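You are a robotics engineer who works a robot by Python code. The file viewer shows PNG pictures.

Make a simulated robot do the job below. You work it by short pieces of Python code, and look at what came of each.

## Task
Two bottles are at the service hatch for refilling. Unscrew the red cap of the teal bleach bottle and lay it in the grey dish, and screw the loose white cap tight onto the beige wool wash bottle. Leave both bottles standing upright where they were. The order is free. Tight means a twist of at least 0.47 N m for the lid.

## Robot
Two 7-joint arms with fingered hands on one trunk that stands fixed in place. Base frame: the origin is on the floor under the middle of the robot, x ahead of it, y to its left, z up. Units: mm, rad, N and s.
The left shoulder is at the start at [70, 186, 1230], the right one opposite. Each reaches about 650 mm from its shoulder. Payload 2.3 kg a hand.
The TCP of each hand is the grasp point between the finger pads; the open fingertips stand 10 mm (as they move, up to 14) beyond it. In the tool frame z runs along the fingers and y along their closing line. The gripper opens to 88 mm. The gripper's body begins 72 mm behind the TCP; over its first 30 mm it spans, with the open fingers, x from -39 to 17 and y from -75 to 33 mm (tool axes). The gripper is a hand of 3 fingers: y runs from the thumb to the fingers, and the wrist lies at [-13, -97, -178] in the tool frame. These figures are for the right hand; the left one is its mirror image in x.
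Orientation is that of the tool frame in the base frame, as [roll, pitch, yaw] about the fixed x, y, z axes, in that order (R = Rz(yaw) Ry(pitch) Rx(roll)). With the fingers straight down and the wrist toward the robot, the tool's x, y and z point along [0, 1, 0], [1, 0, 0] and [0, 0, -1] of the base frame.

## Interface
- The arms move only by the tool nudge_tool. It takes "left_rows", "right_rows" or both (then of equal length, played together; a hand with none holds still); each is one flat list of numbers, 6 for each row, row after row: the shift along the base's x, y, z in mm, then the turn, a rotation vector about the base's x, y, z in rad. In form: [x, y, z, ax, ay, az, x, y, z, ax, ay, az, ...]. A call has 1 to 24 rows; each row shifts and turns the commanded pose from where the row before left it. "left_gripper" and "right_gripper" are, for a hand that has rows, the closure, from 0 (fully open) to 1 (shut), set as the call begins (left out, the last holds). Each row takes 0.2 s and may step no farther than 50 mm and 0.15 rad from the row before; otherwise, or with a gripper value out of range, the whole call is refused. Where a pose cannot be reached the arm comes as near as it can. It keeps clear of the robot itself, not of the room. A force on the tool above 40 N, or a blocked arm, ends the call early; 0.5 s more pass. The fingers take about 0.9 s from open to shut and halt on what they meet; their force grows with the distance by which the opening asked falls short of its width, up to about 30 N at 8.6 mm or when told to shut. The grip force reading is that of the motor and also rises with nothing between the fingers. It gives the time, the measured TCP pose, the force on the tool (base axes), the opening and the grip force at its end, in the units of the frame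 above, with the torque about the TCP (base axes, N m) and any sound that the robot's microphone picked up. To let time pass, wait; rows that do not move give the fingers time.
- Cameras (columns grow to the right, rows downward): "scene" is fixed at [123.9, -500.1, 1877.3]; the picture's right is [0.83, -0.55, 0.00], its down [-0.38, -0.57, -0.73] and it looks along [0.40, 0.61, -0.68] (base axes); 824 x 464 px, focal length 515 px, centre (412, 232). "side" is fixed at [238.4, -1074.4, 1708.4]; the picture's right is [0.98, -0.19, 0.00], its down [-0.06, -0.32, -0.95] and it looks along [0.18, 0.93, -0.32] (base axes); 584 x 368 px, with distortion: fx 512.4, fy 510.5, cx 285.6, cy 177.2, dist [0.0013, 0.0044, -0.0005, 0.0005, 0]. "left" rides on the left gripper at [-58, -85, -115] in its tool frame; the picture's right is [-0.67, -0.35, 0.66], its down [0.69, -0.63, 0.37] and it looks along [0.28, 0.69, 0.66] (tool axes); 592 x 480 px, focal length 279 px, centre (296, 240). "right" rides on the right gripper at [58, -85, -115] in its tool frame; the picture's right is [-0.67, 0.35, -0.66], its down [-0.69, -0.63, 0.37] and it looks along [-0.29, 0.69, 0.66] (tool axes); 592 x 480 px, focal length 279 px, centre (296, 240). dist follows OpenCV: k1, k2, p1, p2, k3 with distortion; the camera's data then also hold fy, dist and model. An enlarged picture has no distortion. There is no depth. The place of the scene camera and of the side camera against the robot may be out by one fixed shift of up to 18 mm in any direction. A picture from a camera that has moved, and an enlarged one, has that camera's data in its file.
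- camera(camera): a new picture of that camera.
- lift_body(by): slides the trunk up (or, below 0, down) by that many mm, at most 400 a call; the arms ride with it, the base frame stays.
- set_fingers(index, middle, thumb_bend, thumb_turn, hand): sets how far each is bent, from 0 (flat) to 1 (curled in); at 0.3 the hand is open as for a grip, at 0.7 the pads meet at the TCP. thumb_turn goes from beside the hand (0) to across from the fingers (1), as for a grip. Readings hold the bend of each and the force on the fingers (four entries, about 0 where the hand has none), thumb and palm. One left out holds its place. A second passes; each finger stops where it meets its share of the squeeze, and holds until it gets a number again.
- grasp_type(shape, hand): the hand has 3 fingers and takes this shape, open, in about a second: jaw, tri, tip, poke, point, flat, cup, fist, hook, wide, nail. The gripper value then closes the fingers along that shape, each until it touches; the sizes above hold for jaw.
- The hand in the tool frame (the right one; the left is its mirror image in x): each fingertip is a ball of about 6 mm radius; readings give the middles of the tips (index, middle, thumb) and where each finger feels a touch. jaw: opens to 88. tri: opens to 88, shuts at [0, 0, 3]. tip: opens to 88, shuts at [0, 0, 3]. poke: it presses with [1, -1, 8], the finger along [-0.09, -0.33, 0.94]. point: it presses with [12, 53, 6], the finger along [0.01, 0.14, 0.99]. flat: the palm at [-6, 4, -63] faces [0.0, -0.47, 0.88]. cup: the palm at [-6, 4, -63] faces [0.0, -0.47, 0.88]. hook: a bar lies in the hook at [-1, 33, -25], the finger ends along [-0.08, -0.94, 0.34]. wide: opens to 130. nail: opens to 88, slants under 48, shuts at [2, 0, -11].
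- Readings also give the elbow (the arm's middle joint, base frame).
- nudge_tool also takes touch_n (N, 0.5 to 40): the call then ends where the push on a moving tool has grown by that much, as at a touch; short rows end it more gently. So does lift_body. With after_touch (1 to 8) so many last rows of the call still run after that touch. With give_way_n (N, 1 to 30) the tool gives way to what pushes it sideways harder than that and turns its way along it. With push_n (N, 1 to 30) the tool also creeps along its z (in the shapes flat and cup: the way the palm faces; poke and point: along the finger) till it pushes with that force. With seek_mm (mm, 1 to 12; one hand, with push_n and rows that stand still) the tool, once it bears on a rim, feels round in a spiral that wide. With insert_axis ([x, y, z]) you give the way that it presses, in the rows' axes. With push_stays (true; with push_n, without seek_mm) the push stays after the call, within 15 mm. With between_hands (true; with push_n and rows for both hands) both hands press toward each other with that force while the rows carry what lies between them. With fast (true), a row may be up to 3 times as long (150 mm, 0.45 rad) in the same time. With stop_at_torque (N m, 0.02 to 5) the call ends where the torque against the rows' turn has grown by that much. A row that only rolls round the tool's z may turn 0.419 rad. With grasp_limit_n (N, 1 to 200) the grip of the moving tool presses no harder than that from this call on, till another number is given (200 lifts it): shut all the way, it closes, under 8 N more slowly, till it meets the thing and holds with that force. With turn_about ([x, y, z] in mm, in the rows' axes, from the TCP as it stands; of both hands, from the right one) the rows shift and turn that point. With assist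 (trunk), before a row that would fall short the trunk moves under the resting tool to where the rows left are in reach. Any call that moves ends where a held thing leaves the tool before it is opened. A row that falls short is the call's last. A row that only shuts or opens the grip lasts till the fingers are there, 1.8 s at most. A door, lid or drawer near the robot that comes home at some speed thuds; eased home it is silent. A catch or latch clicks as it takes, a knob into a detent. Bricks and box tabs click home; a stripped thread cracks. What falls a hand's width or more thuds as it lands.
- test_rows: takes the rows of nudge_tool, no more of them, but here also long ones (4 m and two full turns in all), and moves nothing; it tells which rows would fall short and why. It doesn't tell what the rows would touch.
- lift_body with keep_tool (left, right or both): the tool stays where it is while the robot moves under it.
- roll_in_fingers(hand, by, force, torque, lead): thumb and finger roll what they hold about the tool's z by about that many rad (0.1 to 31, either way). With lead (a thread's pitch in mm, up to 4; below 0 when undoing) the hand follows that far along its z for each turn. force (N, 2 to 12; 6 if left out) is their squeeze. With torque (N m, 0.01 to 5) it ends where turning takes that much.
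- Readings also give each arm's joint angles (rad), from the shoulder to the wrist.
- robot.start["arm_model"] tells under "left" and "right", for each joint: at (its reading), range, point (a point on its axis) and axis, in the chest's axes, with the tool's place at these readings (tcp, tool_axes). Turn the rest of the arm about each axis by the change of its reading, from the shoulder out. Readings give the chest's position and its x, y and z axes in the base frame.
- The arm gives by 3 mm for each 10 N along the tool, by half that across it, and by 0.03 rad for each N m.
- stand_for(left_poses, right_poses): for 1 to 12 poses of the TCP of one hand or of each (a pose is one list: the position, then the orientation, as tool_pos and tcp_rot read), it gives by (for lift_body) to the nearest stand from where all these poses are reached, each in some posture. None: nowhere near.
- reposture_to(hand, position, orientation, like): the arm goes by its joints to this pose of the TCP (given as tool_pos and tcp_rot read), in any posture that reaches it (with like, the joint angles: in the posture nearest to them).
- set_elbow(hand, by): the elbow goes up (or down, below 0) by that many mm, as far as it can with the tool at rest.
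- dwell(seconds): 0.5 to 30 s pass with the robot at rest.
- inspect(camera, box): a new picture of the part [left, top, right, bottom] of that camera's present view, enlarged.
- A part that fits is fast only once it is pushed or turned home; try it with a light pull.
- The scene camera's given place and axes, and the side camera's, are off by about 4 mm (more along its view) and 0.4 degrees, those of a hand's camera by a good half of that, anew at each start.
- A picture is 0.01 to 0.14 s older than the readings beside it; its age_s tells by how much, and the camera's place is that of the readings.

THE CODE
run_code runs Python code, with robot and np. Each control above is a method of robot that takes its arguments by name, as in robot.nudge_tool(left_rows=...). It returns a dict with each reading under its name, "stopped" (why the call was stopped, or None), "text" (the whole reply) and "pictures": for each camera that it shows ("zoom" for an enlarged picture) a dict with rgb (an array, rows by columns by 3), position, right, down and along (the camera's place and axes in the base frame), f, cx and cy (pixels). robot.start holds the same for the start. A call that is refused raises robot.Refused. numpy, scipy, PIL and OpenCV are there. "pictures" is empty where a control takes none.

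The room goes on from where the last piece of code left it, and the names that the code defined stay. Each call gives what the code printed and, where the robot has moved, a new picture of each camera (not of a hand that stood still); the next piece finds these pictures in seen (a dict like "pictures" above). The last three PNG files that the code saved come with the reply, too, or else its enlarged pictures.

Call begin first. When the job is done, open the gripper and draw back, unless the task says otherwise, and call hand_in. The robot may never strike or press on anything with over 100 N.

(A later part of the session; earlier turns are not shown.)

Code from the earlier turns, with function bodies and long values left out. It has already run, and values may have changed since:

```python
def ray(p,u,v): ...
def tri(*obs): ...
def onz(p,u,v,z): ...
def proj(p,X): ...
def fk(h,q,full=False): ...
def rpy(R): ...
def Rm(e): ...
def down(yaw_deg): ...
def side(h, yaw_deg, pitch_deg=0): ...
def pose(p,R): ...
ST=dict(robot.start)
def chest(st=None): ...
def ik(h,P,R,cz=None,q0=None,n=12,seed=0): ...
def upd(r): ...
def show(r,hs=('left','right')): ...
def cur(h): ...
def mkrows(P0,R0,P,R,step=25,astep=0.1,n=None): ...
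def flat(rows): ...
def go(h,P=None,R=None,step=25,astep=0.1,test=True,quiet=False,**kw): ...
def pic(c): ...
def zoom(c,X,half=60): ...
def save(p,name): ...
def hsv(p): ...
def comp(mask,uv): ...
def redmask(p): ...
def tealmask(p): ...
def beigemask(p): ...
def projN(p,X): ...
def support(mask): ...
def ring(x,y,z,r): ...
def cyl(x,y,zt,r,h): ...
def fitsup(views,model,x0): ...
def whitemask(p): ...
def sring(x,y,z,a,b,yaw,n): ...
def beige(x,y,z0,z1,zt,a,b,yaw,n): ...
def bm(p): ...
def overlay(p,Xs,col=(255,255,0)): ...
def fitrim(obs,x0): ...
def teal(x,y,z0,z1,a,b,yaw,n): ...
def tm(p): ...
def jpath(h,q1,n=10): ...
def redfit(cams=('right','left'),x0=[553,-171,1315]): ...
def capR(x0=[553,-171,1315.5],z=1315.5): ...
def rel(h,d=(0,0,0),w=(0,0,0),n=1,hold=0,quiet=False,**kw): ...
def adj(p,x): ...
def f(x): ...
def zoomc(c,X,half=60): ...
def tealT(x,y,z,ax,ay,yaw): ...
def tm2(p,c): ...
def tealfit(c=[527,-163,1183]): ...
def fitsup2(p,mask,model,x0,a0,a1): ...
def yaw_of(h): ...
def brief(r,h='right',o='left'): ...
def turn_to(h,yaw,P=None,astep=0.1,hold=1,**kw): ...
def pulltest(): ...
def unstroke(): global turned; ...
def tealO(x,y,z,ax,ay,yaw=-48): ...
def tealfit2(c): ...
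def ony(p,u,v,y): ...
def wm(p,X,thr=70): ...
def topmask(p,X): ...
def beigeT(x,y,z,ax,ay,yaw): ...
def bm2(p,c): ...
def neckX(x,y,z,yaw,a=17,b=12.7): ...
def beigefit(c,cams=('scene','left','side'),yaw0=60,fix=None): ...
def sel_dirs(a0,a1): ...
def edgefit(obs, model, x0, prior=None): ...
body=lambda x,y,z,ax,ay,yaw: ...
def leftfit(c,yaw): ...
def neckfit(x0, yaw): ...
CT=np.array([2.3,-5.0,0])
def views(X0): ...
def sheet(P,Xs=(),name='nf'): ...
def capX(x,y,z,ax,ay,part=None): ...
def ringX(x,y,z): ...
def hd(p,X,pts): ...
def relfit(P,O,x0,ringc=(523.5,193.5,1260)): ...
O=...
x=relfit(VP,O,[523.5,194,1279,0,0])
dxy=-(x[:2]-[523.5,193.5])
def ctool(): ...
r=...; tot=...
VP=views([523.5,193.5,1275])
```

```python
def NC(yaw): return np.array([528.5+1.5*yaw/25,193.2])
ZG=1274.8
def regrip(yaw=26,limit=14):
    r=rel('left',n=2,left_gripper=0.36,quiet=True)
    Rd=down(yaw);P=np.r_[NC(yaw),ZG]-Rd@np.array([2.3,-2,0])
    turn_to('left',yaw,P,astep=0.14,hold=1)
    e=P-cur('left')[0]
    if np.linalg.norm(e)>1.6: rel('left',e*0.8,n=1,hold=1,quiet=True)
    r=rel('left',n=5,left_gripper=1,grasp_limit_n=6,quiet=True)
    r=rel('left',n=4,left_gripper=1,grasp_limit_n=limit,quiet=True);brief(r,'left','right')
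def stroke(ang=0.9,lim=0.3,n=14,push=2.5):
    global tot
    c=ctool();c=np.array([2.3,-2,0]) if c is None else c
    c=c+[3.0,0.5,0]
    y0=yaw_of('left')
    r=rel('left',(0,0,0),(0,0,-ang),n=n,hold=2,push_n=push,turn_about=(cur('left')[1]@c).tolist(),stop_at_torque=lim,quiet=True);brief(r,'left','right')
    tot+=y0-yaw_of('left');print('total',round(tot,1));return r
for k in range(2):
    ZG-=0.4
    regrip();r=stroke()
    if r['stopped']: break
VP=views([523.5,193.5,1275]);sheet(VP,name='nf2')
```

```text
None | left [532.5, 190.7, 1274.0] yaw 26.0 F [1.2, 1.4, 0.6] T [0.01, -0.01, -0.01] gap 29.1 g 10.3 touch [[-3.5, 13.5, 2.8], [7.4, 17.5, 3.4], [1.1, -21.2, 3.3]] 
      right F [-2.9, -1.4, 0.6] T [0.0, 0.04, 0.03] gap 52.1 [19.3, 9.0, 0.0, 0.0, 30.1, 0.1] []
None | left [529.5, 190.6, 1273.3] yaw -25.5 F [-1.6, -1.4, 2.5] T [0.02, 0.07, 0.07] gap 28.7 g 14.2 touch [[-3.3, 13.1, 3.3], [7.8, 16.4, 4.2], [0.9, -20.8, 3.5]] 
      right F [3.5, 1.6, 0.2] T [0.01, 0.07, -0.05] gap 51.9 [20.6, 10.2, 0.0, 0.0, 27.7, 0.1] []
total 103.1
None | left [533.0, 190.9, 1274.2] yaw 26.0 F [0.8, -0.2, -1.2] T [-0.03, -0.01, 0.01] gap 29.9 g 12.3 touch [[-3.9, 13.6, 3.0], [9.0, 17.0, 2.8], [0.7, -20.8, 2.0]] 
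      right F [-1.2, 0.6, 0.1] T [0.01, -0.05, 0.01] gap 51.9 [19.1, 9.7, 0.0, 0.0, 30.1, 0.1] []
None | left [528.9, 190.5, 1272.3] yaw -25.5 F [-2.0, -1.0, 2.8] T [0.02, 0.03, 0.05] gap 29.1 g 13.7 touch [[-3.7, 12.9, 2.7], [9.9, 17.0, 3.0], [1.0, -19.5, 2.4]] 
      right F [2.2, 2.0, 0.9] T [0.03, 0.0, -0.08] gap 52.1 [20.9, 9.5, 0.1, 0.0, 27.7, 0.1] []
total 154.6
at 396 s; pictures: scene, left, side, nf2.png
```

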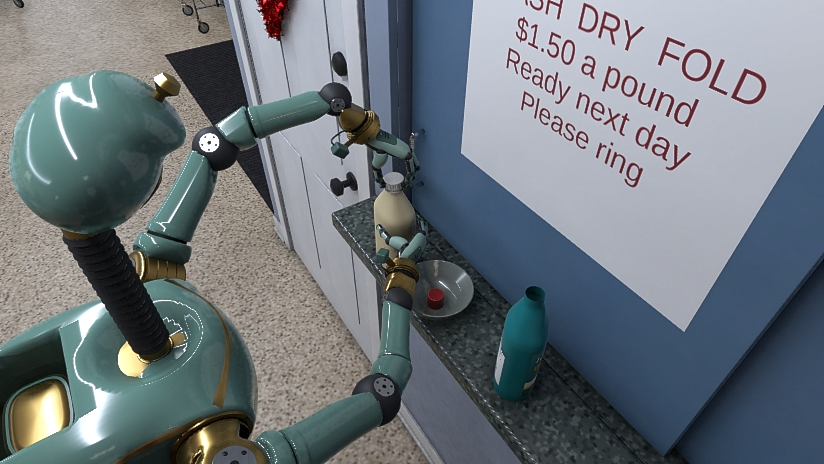

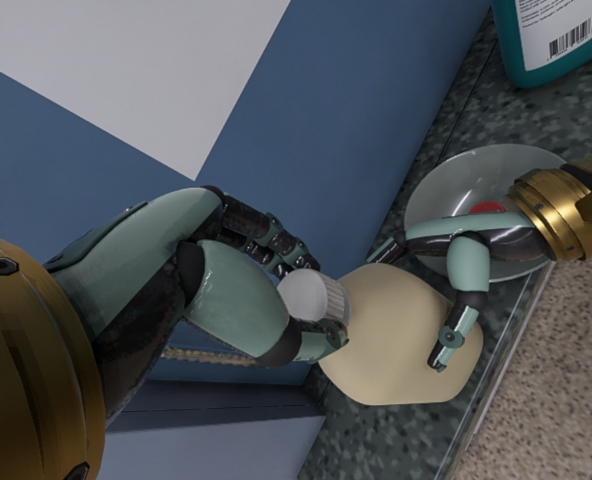

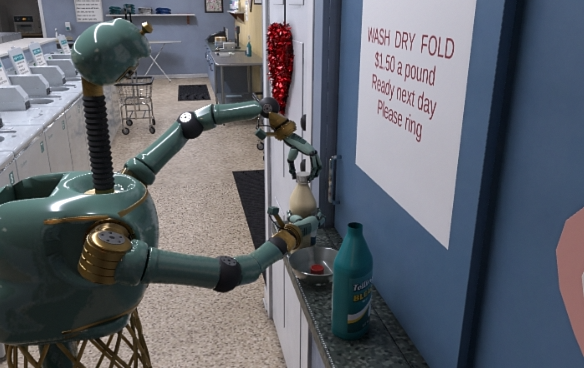

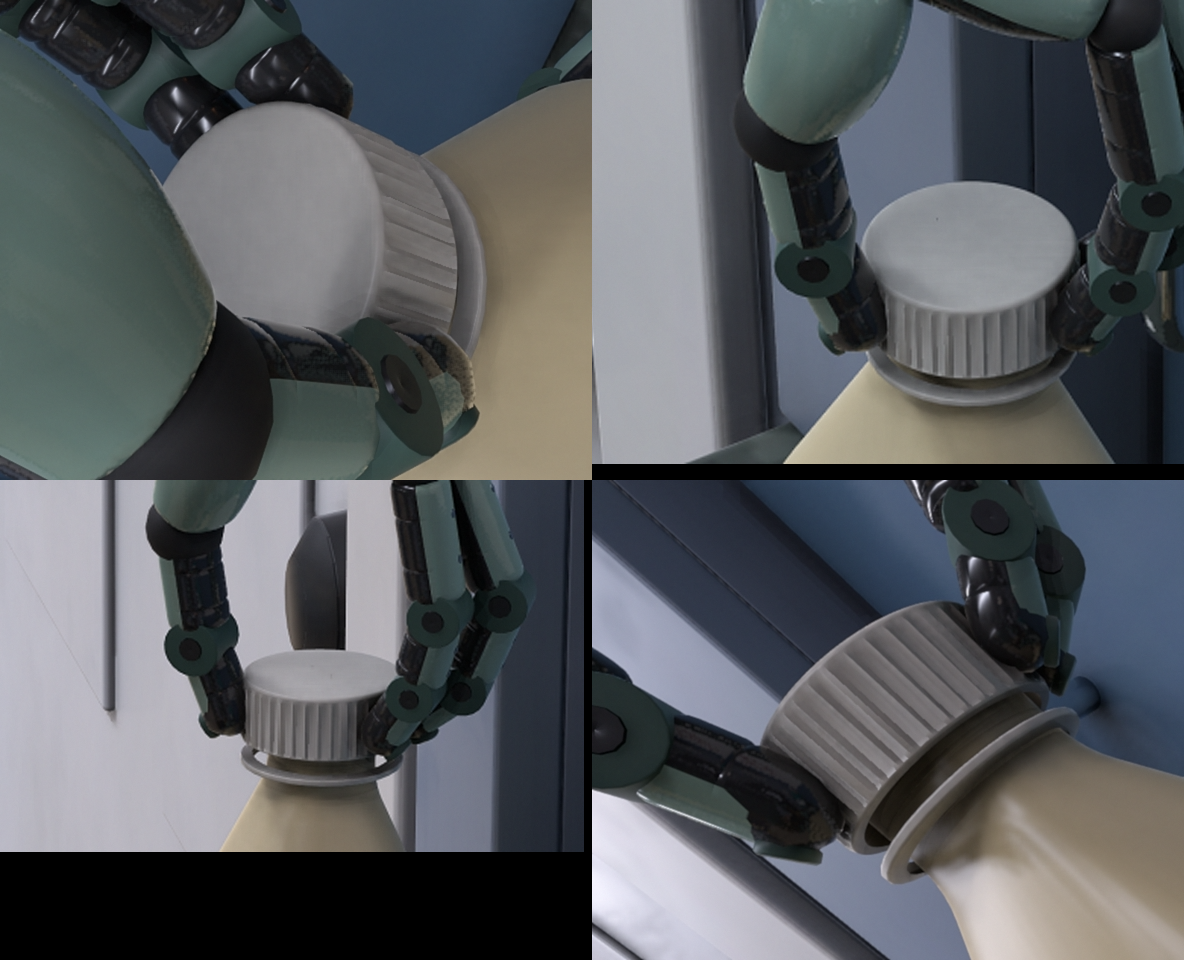

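```python
for k in range(4):
    ZG-=0.3
    regrip(limit=22);r=stroke(lim=0.25,n=16,push=2)
    if r['stopped'] or r['left_ft_torque'][2]>0.2: break
VP=views([523.5,193.5,1275]);sheet(VP,name='nf2')
```

```text
None | left [534.3, 191.9, 1274.3] yaw 26.1 F [0.4, -0.3, -0.4] T [0.0, 0.0, 0.09] gap 25.6 g 22.1 touch [[-4.8, 11.8, 2.8], [7.7, 17.0, 3.2], [-0.7, -20.8, 2.4]] 
      right F [-1.2, 0.6, 0.4] T [-0.03, 0.02, 0.01] gap 52.1 [19.1, 9.3, 0.0, 0.0, 29.8, 0.0] []
None | left [532.0, 189.6, 1274.9] yaw -25.5 F [-2.1, -2.5, 3.0] T [-0.02, 0.04, 0.08] gap 25.0 g 21.7 touch [[-1.5, 11.6, 2.6], [9.8, 16.2, 2.6], [0.5, -20.7, 1.4]] 
      right F [3.6, 4.3, -0.1] T [0.02, 0.03, -0.08] gap 51.7 [21.6, 10.4, 0.0, 0.0, 28.3, 0.1] []
total 206.3
None | left [534.9, 191.5, 1272.8] yaw 26.0 F [0.3, -1.6, 0.8] T [-0.04, 0.0, -0.04] gap 26.5 g 22.3 touch [[-2.7, 13.0, 3.2], [10.3, 17.1, 2.2], [1.1, -19.9, 2.0]] 
      right F [-0.8, 1.8, 0.2] T [0.02, -0.05, 0.04] gap 51.7 [19.2, 9.8, 0.0, 0.0, 29.2, 0.1] []
None | left [528.5, 191.3, 1272.5] yaw -25.1 F [-0.2, -2.1, 2.4] T [-0.01, -0.01, 0.21] gap 25.5 g 21.8 touch [[-3.2, 12.3, 2.7], [10.5, 17.3, 3.2], [0.9, -19.8, 1.0]] 
      right F [0.5, 2.4, 1.5] T [0.0, 0.0, -0.2] gap 51.7 [19.3, 9.7, 0.0, 0.0, 28.5, 0.0] []
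total 257.4
at 421 s; pictures: scene, left, side, nf2.png
```

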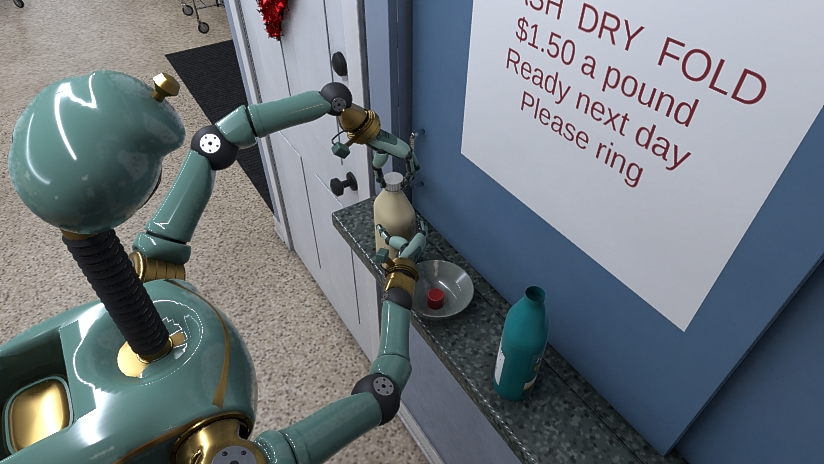

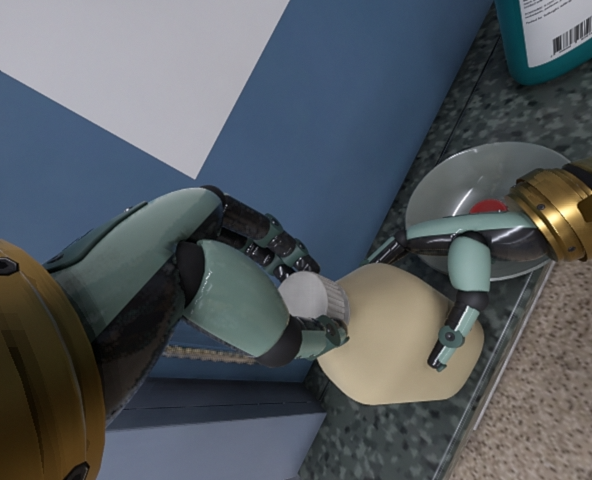

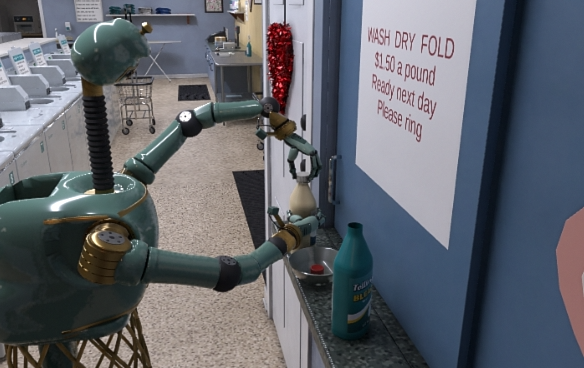

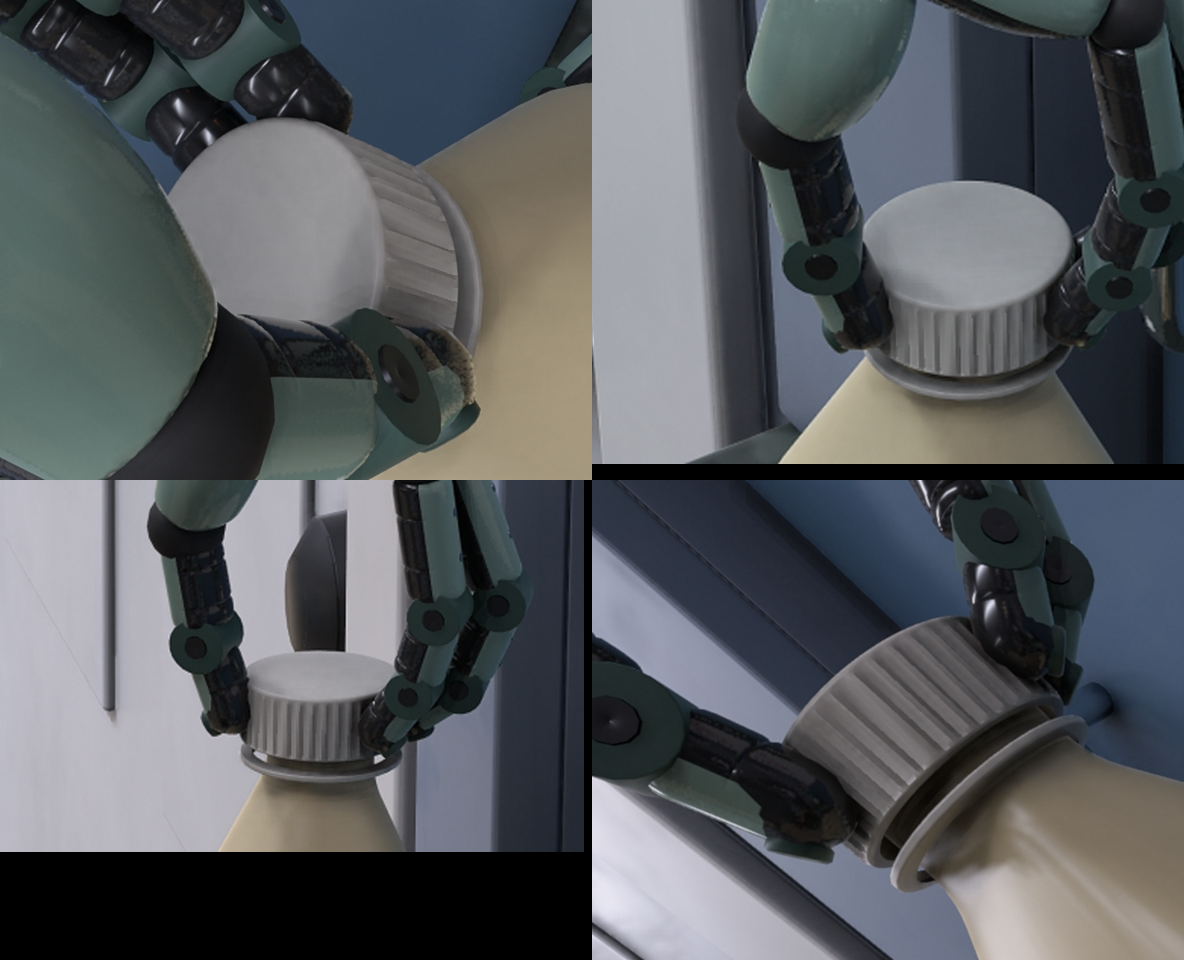

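```python
ZG=1273.2
regrip(yaw=24,limit=200)
r=rel('left',n=4,quiet=True);brief(r,'left','right')
c=ctool()+[3.0,0.5,0];log=[]
for k in range(18):
    a=0.06 if (not log or log[-1][1]<0.42) else 0.03
    y0=yaw_of('left')
    r=rel('left',(0,0,0),(0,0,-a),n=2,hold=2,turn_about=(cur('left')[1]@c).tolist(),quiet=True)
    tot+=y0-yaw_of('left')
    tl,tr=r['left_ft_torque'][2],-r['right_ft_torque'][2];log.append((yaw_of('left'),(tl+tr)/2))
    print('yaw %.1f TL %.2f TR %.2f'%(yaw_of('left'),tl,tr),r['left_wrist_force'],r['left_touch'],r['right_touch'],[l for l in r['text'].split('\n') if not l.startswith(('time','left','right','trunk','chest'))])
    if r['stopped'] or (tl+tr)/2>0.60 or yaw_of('left')<-24: break
    if len(log)>3 and log[-1][1]<max(l[1] for l in log)-0.15: print('drop');break
```

```text
None | left [532.7, 190.8, 1272.4] yaw 23.7 F [1.2, -2.5, -0.6] T [0.03, -0.01, -0.08] gap 25.1 g 20.6 touch [[-3.1, 11.8, 2.3], [10.2, 18.2, 2.8], [0.9, -19.2, 2.5]] 
      right F [0.0, 2.4, 1.2] T [0.04, -0.05, 0.02] gap 52.0 [18.5, 9.0, 0.0, 0.1, 28.3, 0.0] []
None | left [531.2, 189.9, 1273.3] yaw 23.6 F [6.9, -3.5, -0.2] T [-0.06, -0.03, -0.12] gap 10.1 g 29.9 touch [None, [12.3, 5.1, 4.9], None] 
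      right F [-8.7, 2.3, 4.7] T [0.03, -0.34, 0.13] gap 58.8 [16.4, 8.4, 0.0, 0.0, 33.3, 0.2] []
Traceback (most recent call last):
  File "code82", line 5, in <module>
    c=ctool()+[3.0,0.5,0];log=[]
      ~~~~~~~^~~~~~~~~~~~
TypeError: unsupported operand type(s) for +: 'NoneType' and 'list'
at 429 s; pictures: scene, right, left, side
```

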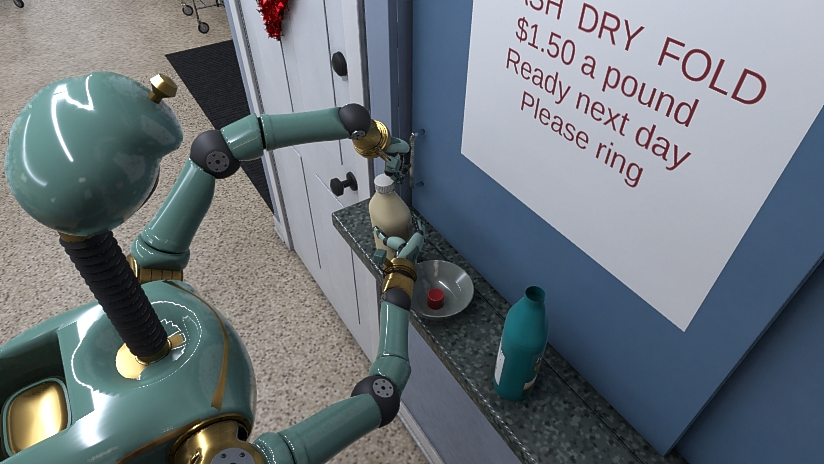

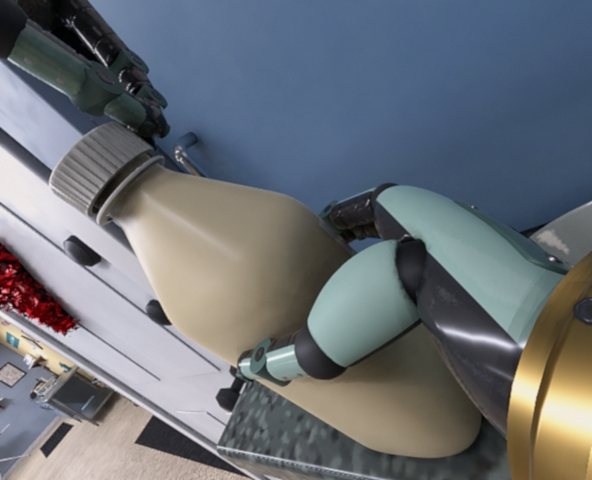

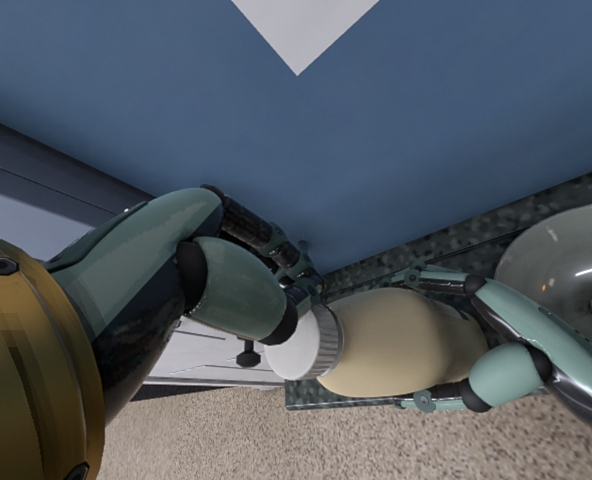

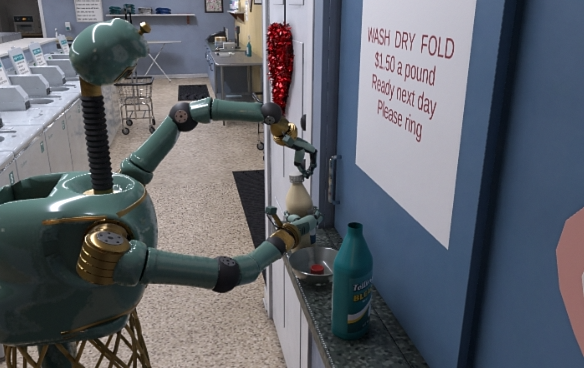

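```python
show(r)
VP=views([510,197,1275]);sheet(VP,name='nf2')
```

```text
t 428.9 stopped: None chest [5.3, 1.8, 1274.4]
left pos [531.2, 189.9, 1273.3] rot [3.136, 0.0, 1.983] F [6.9, -3.5, -0.2] T [-0.06, -0.03, -0.12] gap 10.1 g 29.9 
    q [2.503, 0.098, 0.316, 1.038, -0.703, -1.0, 0.773] el [223.2, 205.1, 1442.2] ff [0.0, 6.3, 0.0, 0.1, 0.0, 0.0] tips [[-4.7, 2.8, 1.7], [9.1, 8.4, 1.5], [-3.6, 1.8, -4.3]]
right pos [520.7, 192.3, 1171.9] rot [1.33, -1.557, -2.927] F [-8.7, 2.3, 4.7] T [0.03, -0.34, 0.13] gap 58.8 g 29.8 
    q [1.199, -0.08, 1.682, 0.899, -1.382, 0.159, 0.998] el [278.3, -145.4, 1194.0] ff [16.4, 8.4, 0.0, 0.0, 33.3, 0.2] tips [[5.3, 36.1, 4.2], [-7.6, 38.0, 3.8], [-3.5, -37.2, 2.2]]
EXTRA ['left_touch: [-, [12.3, 5.1, 4.9], -]', 'right_touch: [[6.1, 33.0, 3.7], [-9.3, 33.2, 4.1], [-3.1, -33.7, 3.1]]', "left joints allow a turn about the tool's z of: [1.047, -0.524]"]
at 429 s; pictures: nf2.png
```

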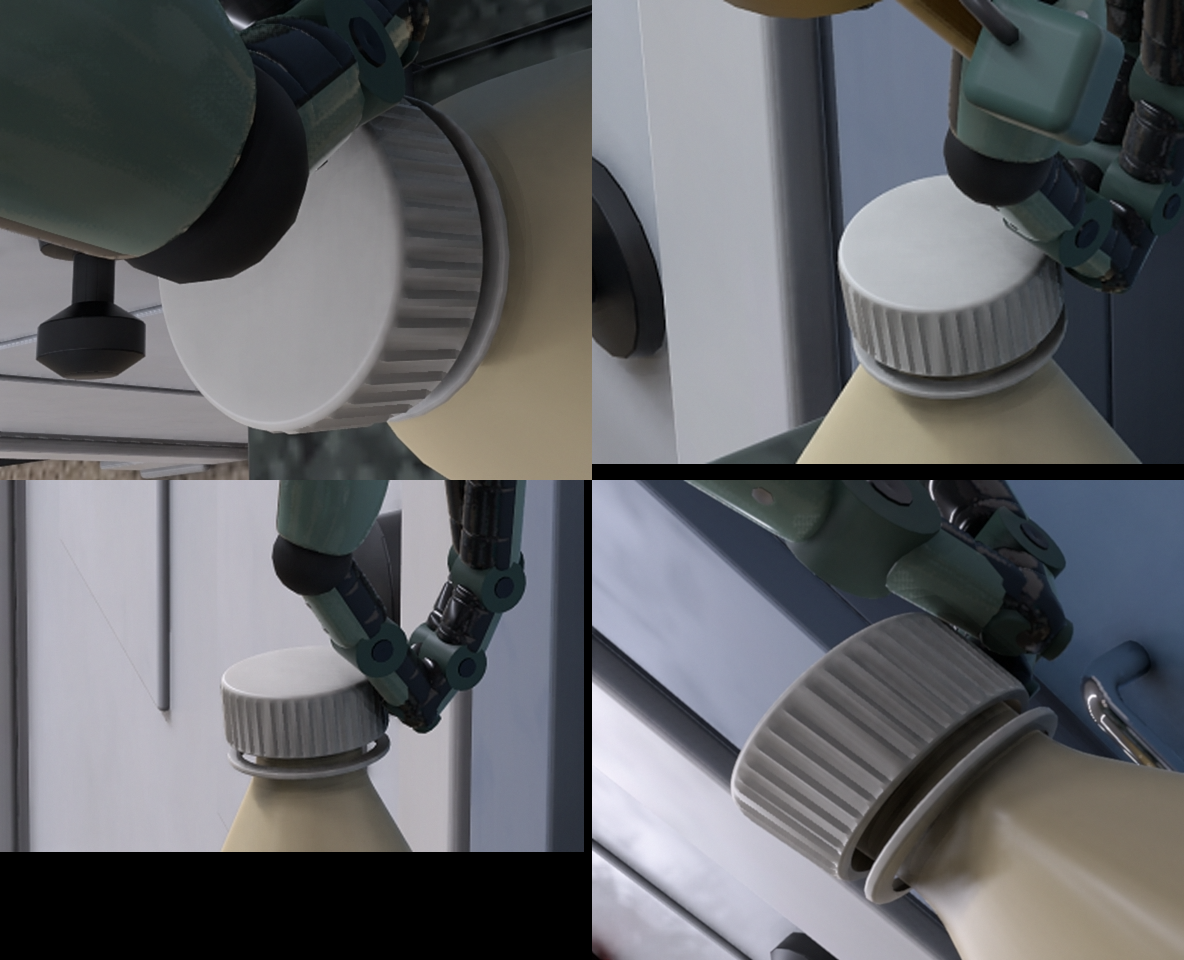

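```python
for k in range(4):
    r=rel('left',(6.5,-3.5,1.0),n=5,hold=2,quiet=True);brief(r,'left','right')
r=rel('left',(3,-3,25),n=6,hold=2,quiet=True);brief(r,'left','right')
show(r,('right',))
VP=views([523.5,193.5,1275]);sheet(VP,name='nf2')
```

```text
None | left [540.5, 187.7, 1274.7] yaw 23.7 F [5.6, 0.3, 1.1] T [0.01, 0.04, -0.01] gap 1.7 g 0.0 touch None 
      right F [-6.0, -0.3, 1.0] T [0.05, -0.45, 0.02] gap 58.4 [17.5, 8.0, 0.1, 0.0, 31.9, 0.0] []
t 432.0 stopped: stopped in row 4 (left hand): the held thing left the tool; the commanded pose is now the measured one chest [7.9, 0.8, 1273.9]
left pos [543.0, 187.3, 1276.5] rot [3.137, -0.001, 1.985] F [3.8, -0.7, -0.3] T [-0.01, -0.01, 0.0] gap 0.2 g 30.0 
    q [2.461, 0.08, 0.325, 0.949, -0.691, -1.038, 0.749] el [234.0, 196.6, 1438.3] ff [0.1, 0.0, 0.0, 0.0, 0.1, 0.0] tips [[-3.7, -6.8, 0.4], [9.3, 5.3, 4.1], [1.6, 10.1, -2.8]]
EXTRA ['right_touch: [[5.4, 33.6, 4.7], [-8.8, 34.3, 4.2], [1.4, -33.7, 2.5]]', "left joints allow a turn about the tool's z of: [1.047, -0.349]", 'stopped in row 4 (left hand): the held thing left the tool; the commanded pose is now the measured one']
stopped in row 4 (left hand): the held thing left the tool; the commanded pose is now the  | left [543.0, 187.3, 1276.5] yaw 23.7 F [3.8, -0.7, -0.3] T [-0.01, -0.01, 0.0] gap 0.2 g 30.0 touch None 
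      right F [-3.3, -0.8, -1.0] T [-0.01, -0.43, 0.02] gap 58.4 [18.8, 7.7, 0.1, 0.0, 29.7, 0.1] []
None | left [549.4, 183.9, 1275.2] yaw 23.7 F [1.8, 0.3, -0.7] T [-0.03, 0.01, -0.02] gap 0.2 g 30.2 touch None 
      right F [-0.6, -0.5, -2.2] T [-0.01, -0.15, -0.03] gap 53.4 [19.3, 7.9, 0.0, 0.0, 28.7, 0.1] []
None | left [556.0, 181.0, 1276.2] yaw 23.7 F [-1.0, 0.6, -0.3] T [-0.01, 0.06, 0.0] gap 0.2 g 30.1 touch None 
      right F [-0.8, 0.8, -1.9] T [0.0, 0.03, -0.01] gap 53.2 [19.7, 9.5, 0.0, 0.1, 29.6, 0.0] []
None | left [559.1, 176.6, 1302.1] yaw 23.7 F [-0.7, -0.2, 0.7] T [-0.01, -0.02, 0.04] gap 0.2 g 30.1 touch None 
      right F [-0.4, -0.1, -0.7] T [0.02, 0.09, -0.03] gap 52.8 [19.9, 9.1, 0.0, 0.1, 29.3, 0.0] []
t 437.3 stopped: None chest [7.1, 1.1, 1275.1]
right pos [524.8, 191.0, 1170.9] rot [1.399, -1.558, -3.004] F [-0.4, -0.1, -0.7] T [0.02, 0.09, -0.03] gap 52.8 g 30.1 
    q [1.197, -0.075, 1.681, 0.904, -1.363, 0.164, 0.977] el [284.8, -147.8, 1195.0] ff [19.9, 9.1, 0.0, 0.1, 29.3, 0.0] tips [[3.9, 37.1, 2.8], [-9.9, 38.1, 2.6], [0.0, -37.3, 3.3]]
EXTRA ['right_touch: [[3.8, 34.9, 3.5], [-8.7, 35.3, 3.3], [-0.5, -33.1, 3.1]]', "left joints allow a turn about the tool's z of: [0.524, 0.0]"]
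at 437 s; pictures: scene, right, left, side, nf2.png
```

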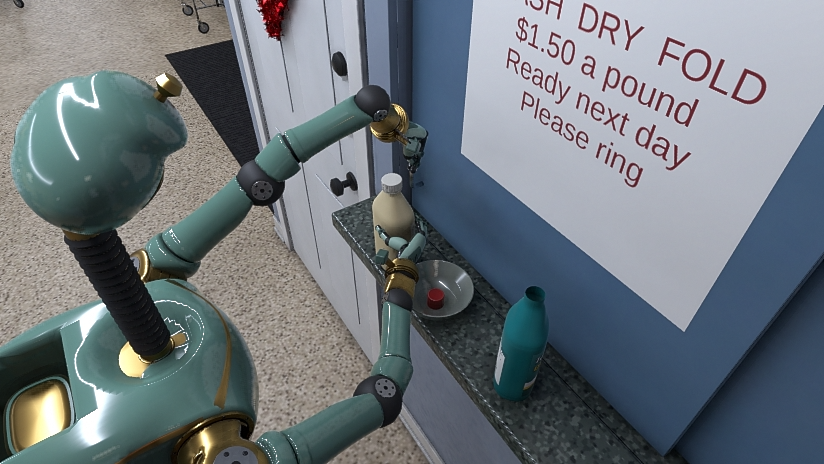

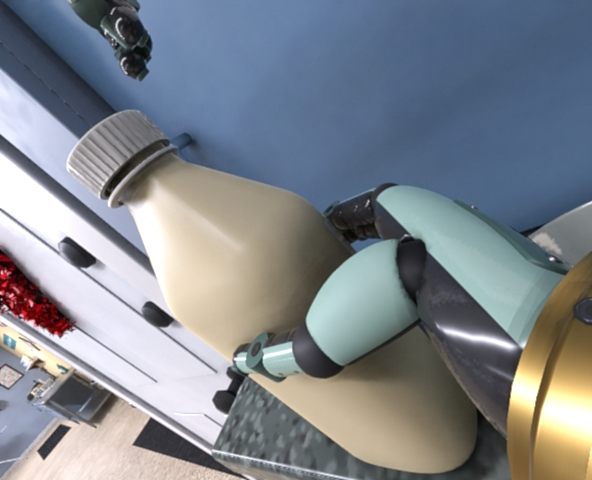

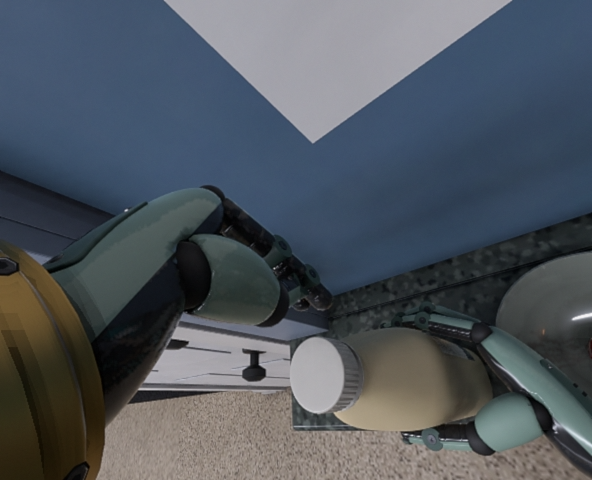

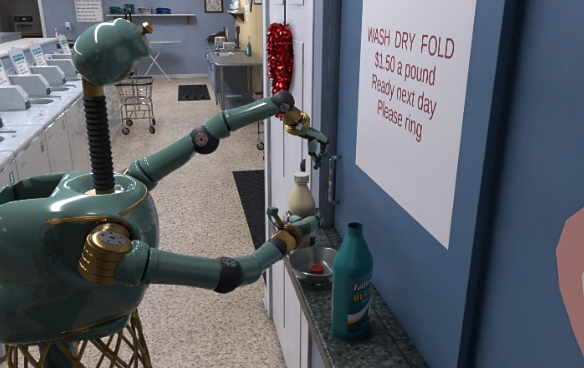

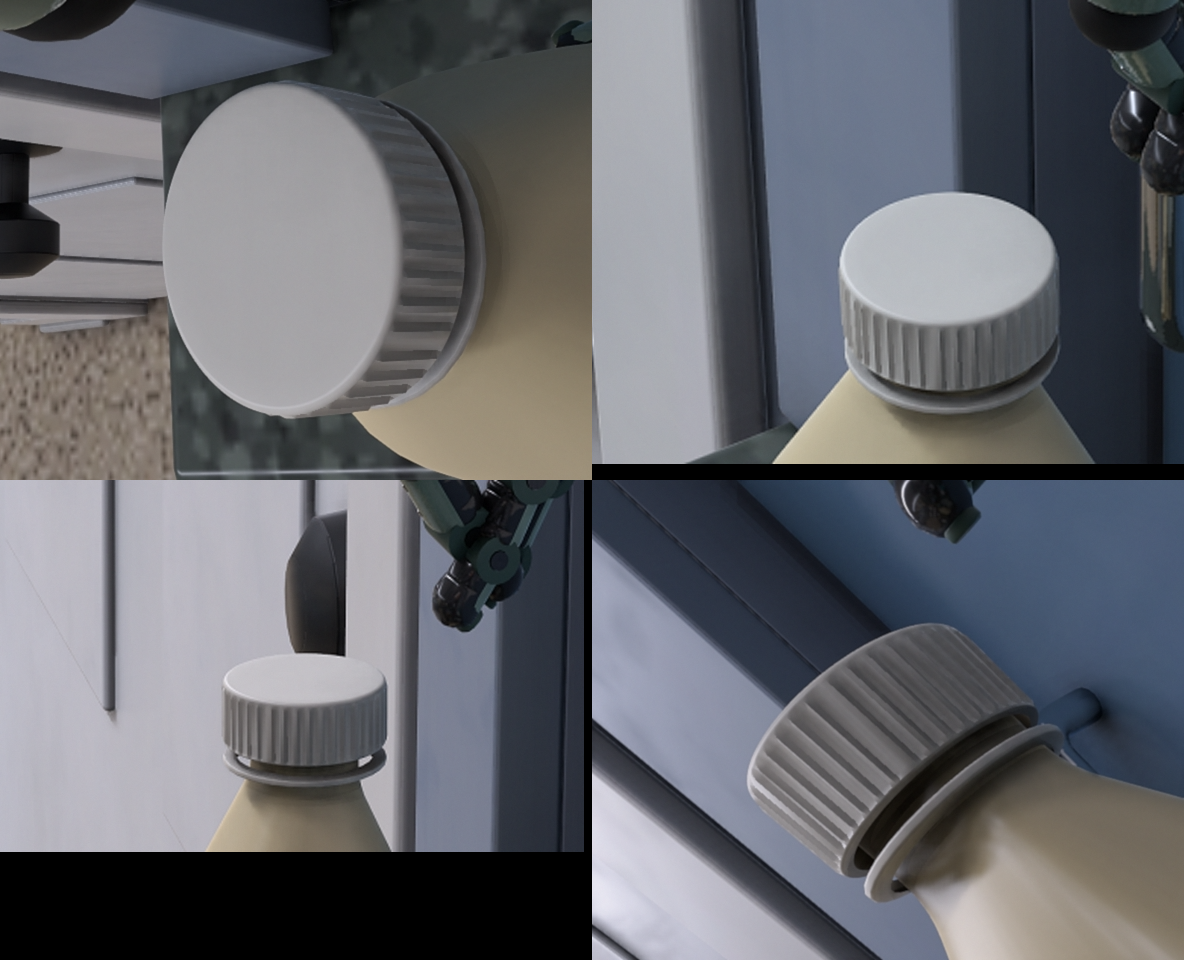

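```python
go('left',[535,192,1302],down(18),step=6,quiet=True)
r=rel('left',n=5,left_gripper=0.33,grasp_limit_n=200,quiet=True)
r=rel('right',n=3,right_gripper=1,grasp_limit_n=6,quiet=True)
r=rel('right',n=3,right_gripper=0.36,quiet=True)
go('right',[526,191.5,1170],side('right',88),step=2,astep=0.01,quiet=True,test=False)
r=rel('right',n=8,right_gripper=1,grasp_limit_n=5)
r=rel('right',n=10,right_gripper=1,grasp_limit_n=200)
VP=views([523.5,193.5,1275]);sheet(VP,[ringX(523.5,193.5,1260)[:72]],name='nf2')
def capleft(z=1279):
    p=zoom('left',[523.5,193.5,1275],60);m=topmask(p,[523.5,193.5,z])
    o=fitsup([(p,support(m))],lambda x,y,z:ring(x,y,z,18.7),[523.5,193.5,z]);P,R=cur('left')
    save(overlay(p,[ring(*o[0],18.7)],(255,0,0)),'cl')
    print('cap top',o,'in tool',np.round(R.T@(o[0]-P),1));return o[0]
capleft()
```

```text
t 448.1 stopped: None chest [8.1, 1.5, 1274.3]
right pos [526.2, 192.2, 1168.5] rot [2.635, -1.57, 2.046] F [1.0, 0.5, 0.0] T [0.0, -0.02, -0.02] gap 66.9 g 5.3 
    q [1.201, -0.079, 1.681, 0.894, -1.382, 0.154, 1.005] el [280.7, -144.1, 1192.4] ff [2.4, 1.5, 0.0, 0.1, 3.2, 0.0] tips [[6.1, 39.4, 2.6], [-9.1, 39.4, 3.0], [-0.4, -38.0, 3.0]]
EXTRA ['right_touch: [[5.3, 34.8, 3.5], [-9.1, 35.4, 3.6], [-0.2, -32.6, 2.8]]', "right joints allow a turn about the tool's z of: [0.0, 0.0]"]
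t 450.3 stopped: None chest [8.0, 1.3, 1274.3]
right pos [526.0, 192.1, 1168.7] rot [1.916, -1.568, 2.763] F [0.8, 0.4, 0.4] T [0.02, -0.03, -0.03] gap 63.3 g 30.2 
    q [1.199, -0.079, 1.681, 0.894, -1.384, 0.155, 1.005] el [280.7, -144.1, 1192.4] ff [18.9, 9.9, 0.0, 0.1, 28.4, 0.0] tips [[4.9, 37.8, 3.0], [-9.6, 37.9, 3.0], [0.5, -36.5, 2.4]]
EXTRA ['right_touch: [[3.9, 35.7, 4.4], [-9.8, 34.4, 2.8], [0.6, -32.6, 3.0]]', "right joints allow a turn about the tool's z of: [0.0, 0.0]"]
cap top (array([ 526.9,  194.7, 1275.5]), array([2.])) in tool [ 4.  -6.8 26.8]
at 450 s; pictures: scene, right, left, side, nf2.png, cl.png
```

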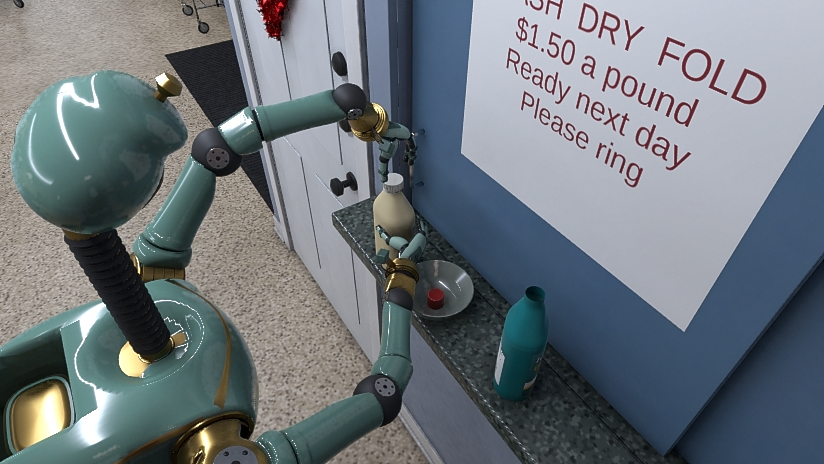

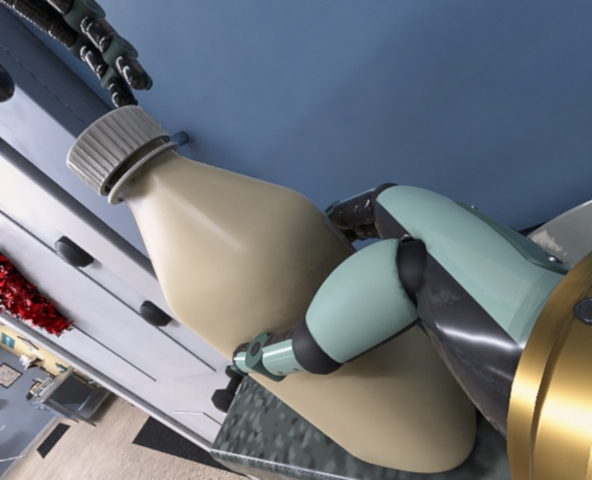

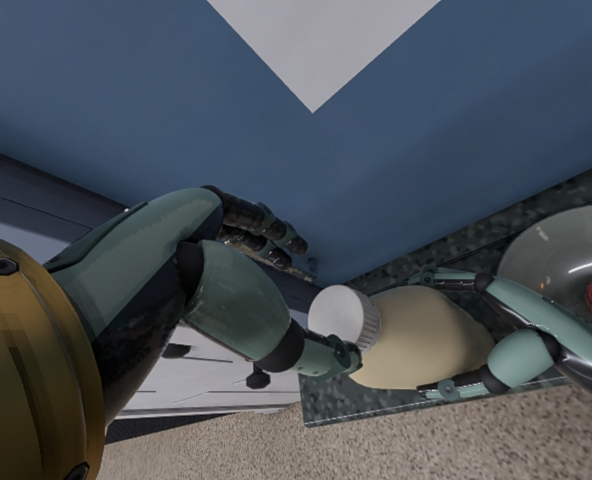

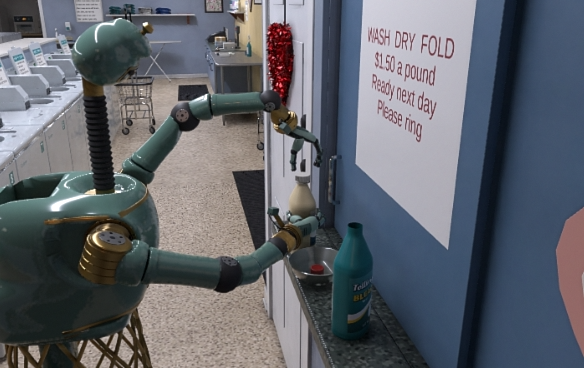

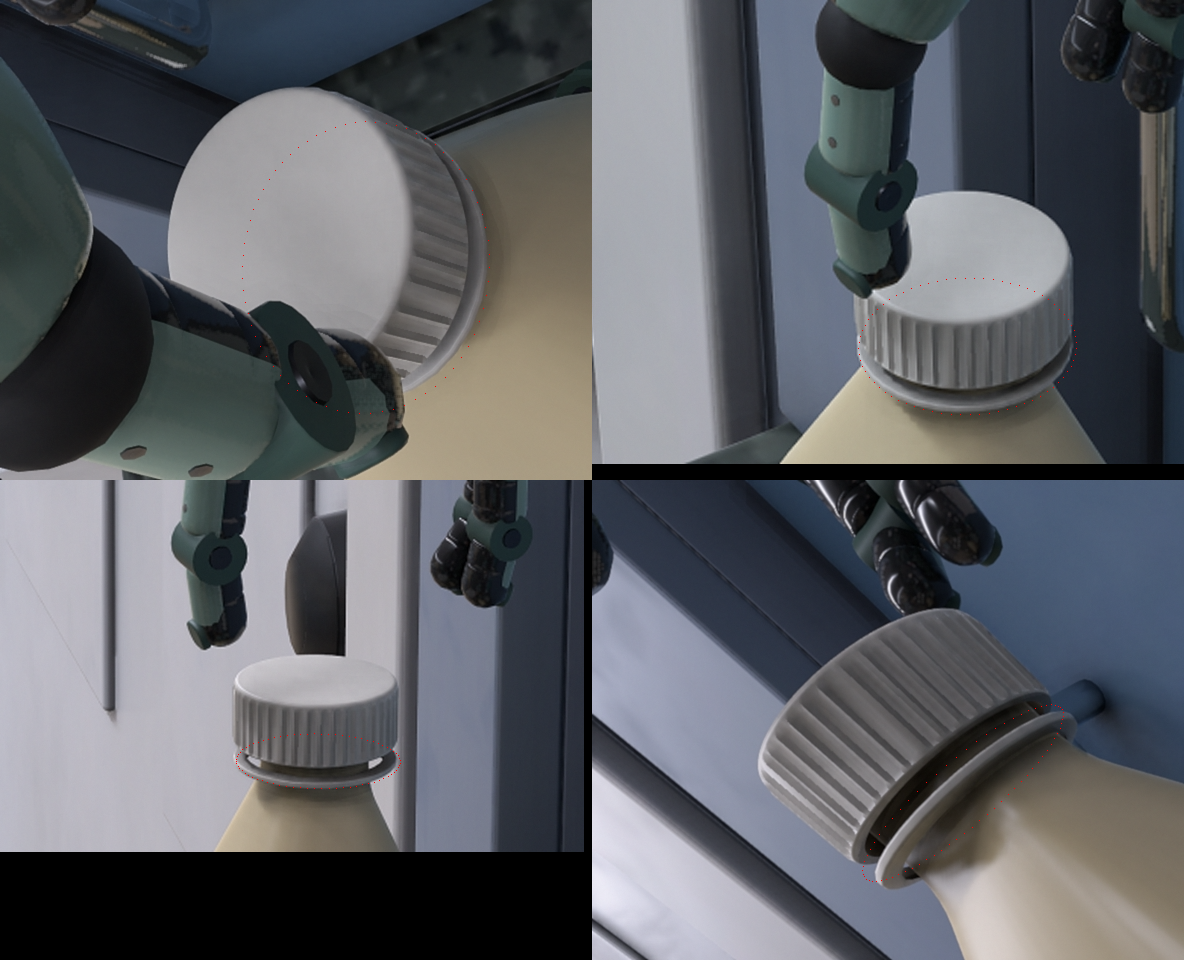

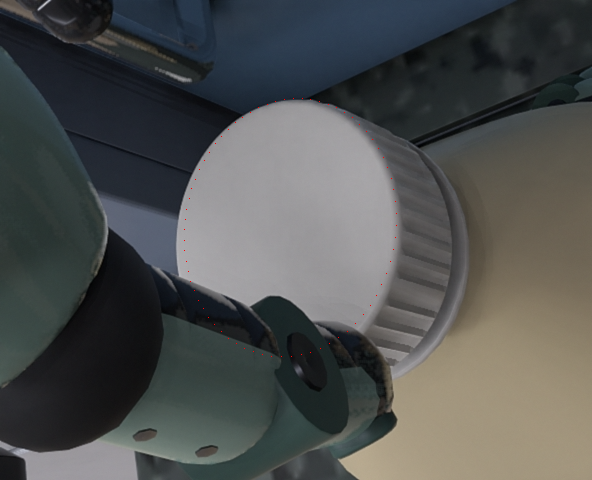

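```python
def capleft(z=1279,a=(150,20)):
    p=zoom('left',[523.5,193.5,1275],60);m=topmask(p,[523.5,193.5,z])
    o=fitsup2(p,m,lambda x,y,z:ring(x,y,z,18.8),[523.5,193.5,z],*a);P,R=cur('left')
    save(overlay(p,[ring(*o[0],18.8)],(255,0,0)),'cl')
    print('cap top',o,'in tool',np.round(R.T@(o[0]-P),1));return o[0]
ct=capleft()
P,R=cur('left');tgt=ct-R@np.array([0.5,-4.5,0]);tgt[2]=1273.5;print(P,tgt)
go('left',[tgt[0],tgt[1],1295],down(18),step=4,quiet=True)
r=go('left',tgt,down(18),step=3,touch_n=2.5)
r=rel('left',n=6,left_gripper=1,grasp_limit_n=5,quiet=True)
def touchavg(n=6):
    T=[];F=[]
    for i in range(n):
        r=rel('left',n=1,quiet=True);t=r.get('left_touch')
        if t and all(x is not None for x in t): T.append(t);F.append(r['left_fingertips'])
    if not T: print('no 3-point touch',r.get('left_touch'));return None
    T=np.mean(T,0);F=np.mean(F,0);d=T[1,:2]-T[0,:2];L=np.linalg.norm(d);nn=np.array([d[1],-d[0]])/L
    c=(T[0,:2]+T[1,:2])/2+nn*np.sqrt(19**2-L*L/4)
    print('touch',np.round(T,1).tolist(),'tips',np.round(F,1).tolist(),'centre',np.round(c,1),'ff',r['left_finger forces'],'F',r['left_wrist_force']);return c
c=touchavg()
```

```text
cap top (array([ 523.7,  192.3, 1281.1]), 0.09) in tool [  2.7 -10.5  21.2]
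[ 534.6  192.9 1302.3] [ 528.13512994  193.21082416 1273.5       ]
t 453.3 stopped: None chest [7.8, 1.6, 1274.3]
left pos [527.9, 190.7, 1273.2] rot [-3.139, -0.002, 1.885] F [-0.4, -0.4, 0.2] T [0.02, -0.05, -0.01] gap 61.1 g 0.0 
    q [2.548, 0.14, 0.318, 1.117, -0.681, -0.944, 0.675] el [213.2, 209.9, 1451.5] ff [0.0, 0.0, 0.0, 0.0, 0.0, 0.0] tips [[-5.4, 35.6, 3.8], [9.0, 36.4, 3.1], [0.1, -36.4, 3.2]]
EXTRA ['right_touch: [[5.8, 35.7, 4.4], [-8.2, 35.2, 3.1], [-0.4, -33.1, 4.1]]', "left joints allow a turn about the tool's z of: [1.047, -0.698]"]
touch [[-3.1, 16.3, 3.9], [8.7, 19.1, 2.8], [1.2, -18.7, 2.1]] tips [[-4.2, 18.8, 3.2], [8.8, 23.3, 2.7], [0.0, -23.5, 1.4]] centre [7.  0.2] ff [3.9, 1.6, 0.0, 0.0, 4.4, 0.1] F [1.9, 0.3, 0.5]
at 458 s; pictures: scene, left, side, cl.png
```

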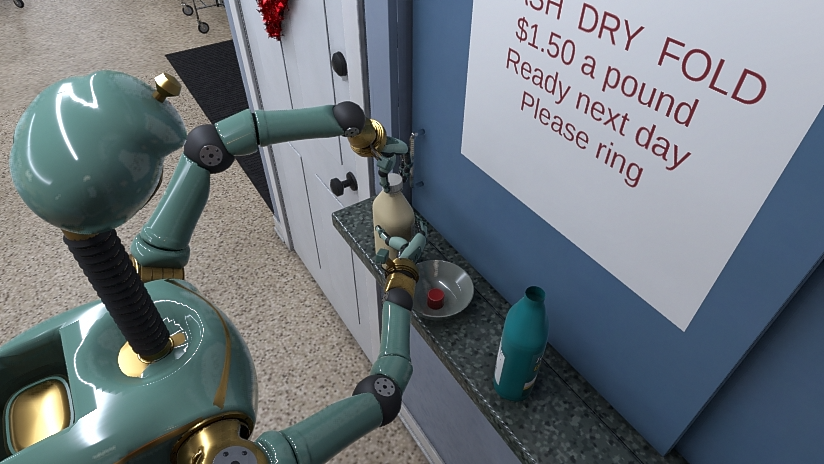

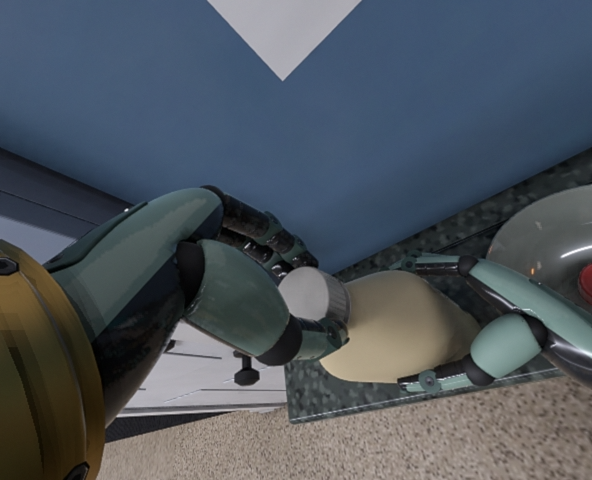

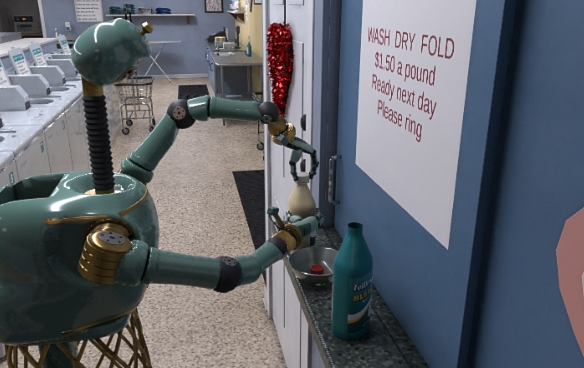

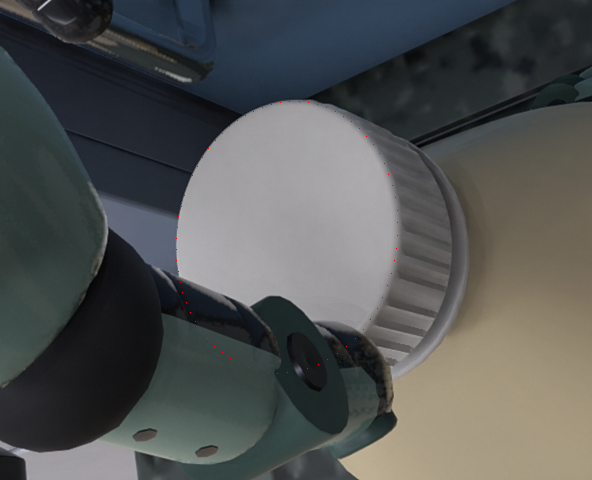

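```python
r=rel('left',n=2,left_gripper=0.38,quiet=True)
R=cur('left')[1];r=rel('left',R@np.array([5.5,1.0,0]),n=3,hold=2,quiet=True)
r=rel('left',n=6,left_gripper=1,grasp_limit_n=5,quiet=True);brief(r,'left','right')
c=touchavg()
VP=views([523.5,193.5,1275]);sheet(VP,name='nf2')
```

```text
None | left [528.1, 197.6, 1273.1] yaw 18.0 F [0.7, 1.0, 1.2] T [0.03, -0.04, -0.03] gap 33.3 g 4.9 touch [[-4.2, 17.2, 3.3], [7.9, 17.2, 4.2], [0.1, -22.1, 2.3]] 
      right F [0.0, 0.0, 0.8] T [0.03, 0.0, 0.01] gap 59.5 [18.5, 9.8, 0.1, 0.0, 28.7, 0.0] []
touch [[-4.0, 17.1, 2.7], [8.1, 17.2, 3.7], [0.1, -21.0, 2.2]] tips [[-5.2, 20.9, 3.0], [10.1, 20.0, 3.7], [0.2, -25.0, 2.1]] centre [ 2.1 -0.9] ff [2.6, 2.6, 0.1, 0.1, 4.7, 0.1] F [0.7, 0.9, -0.5]
at 465 s; pictures: scene, left, side, nf2.png
```

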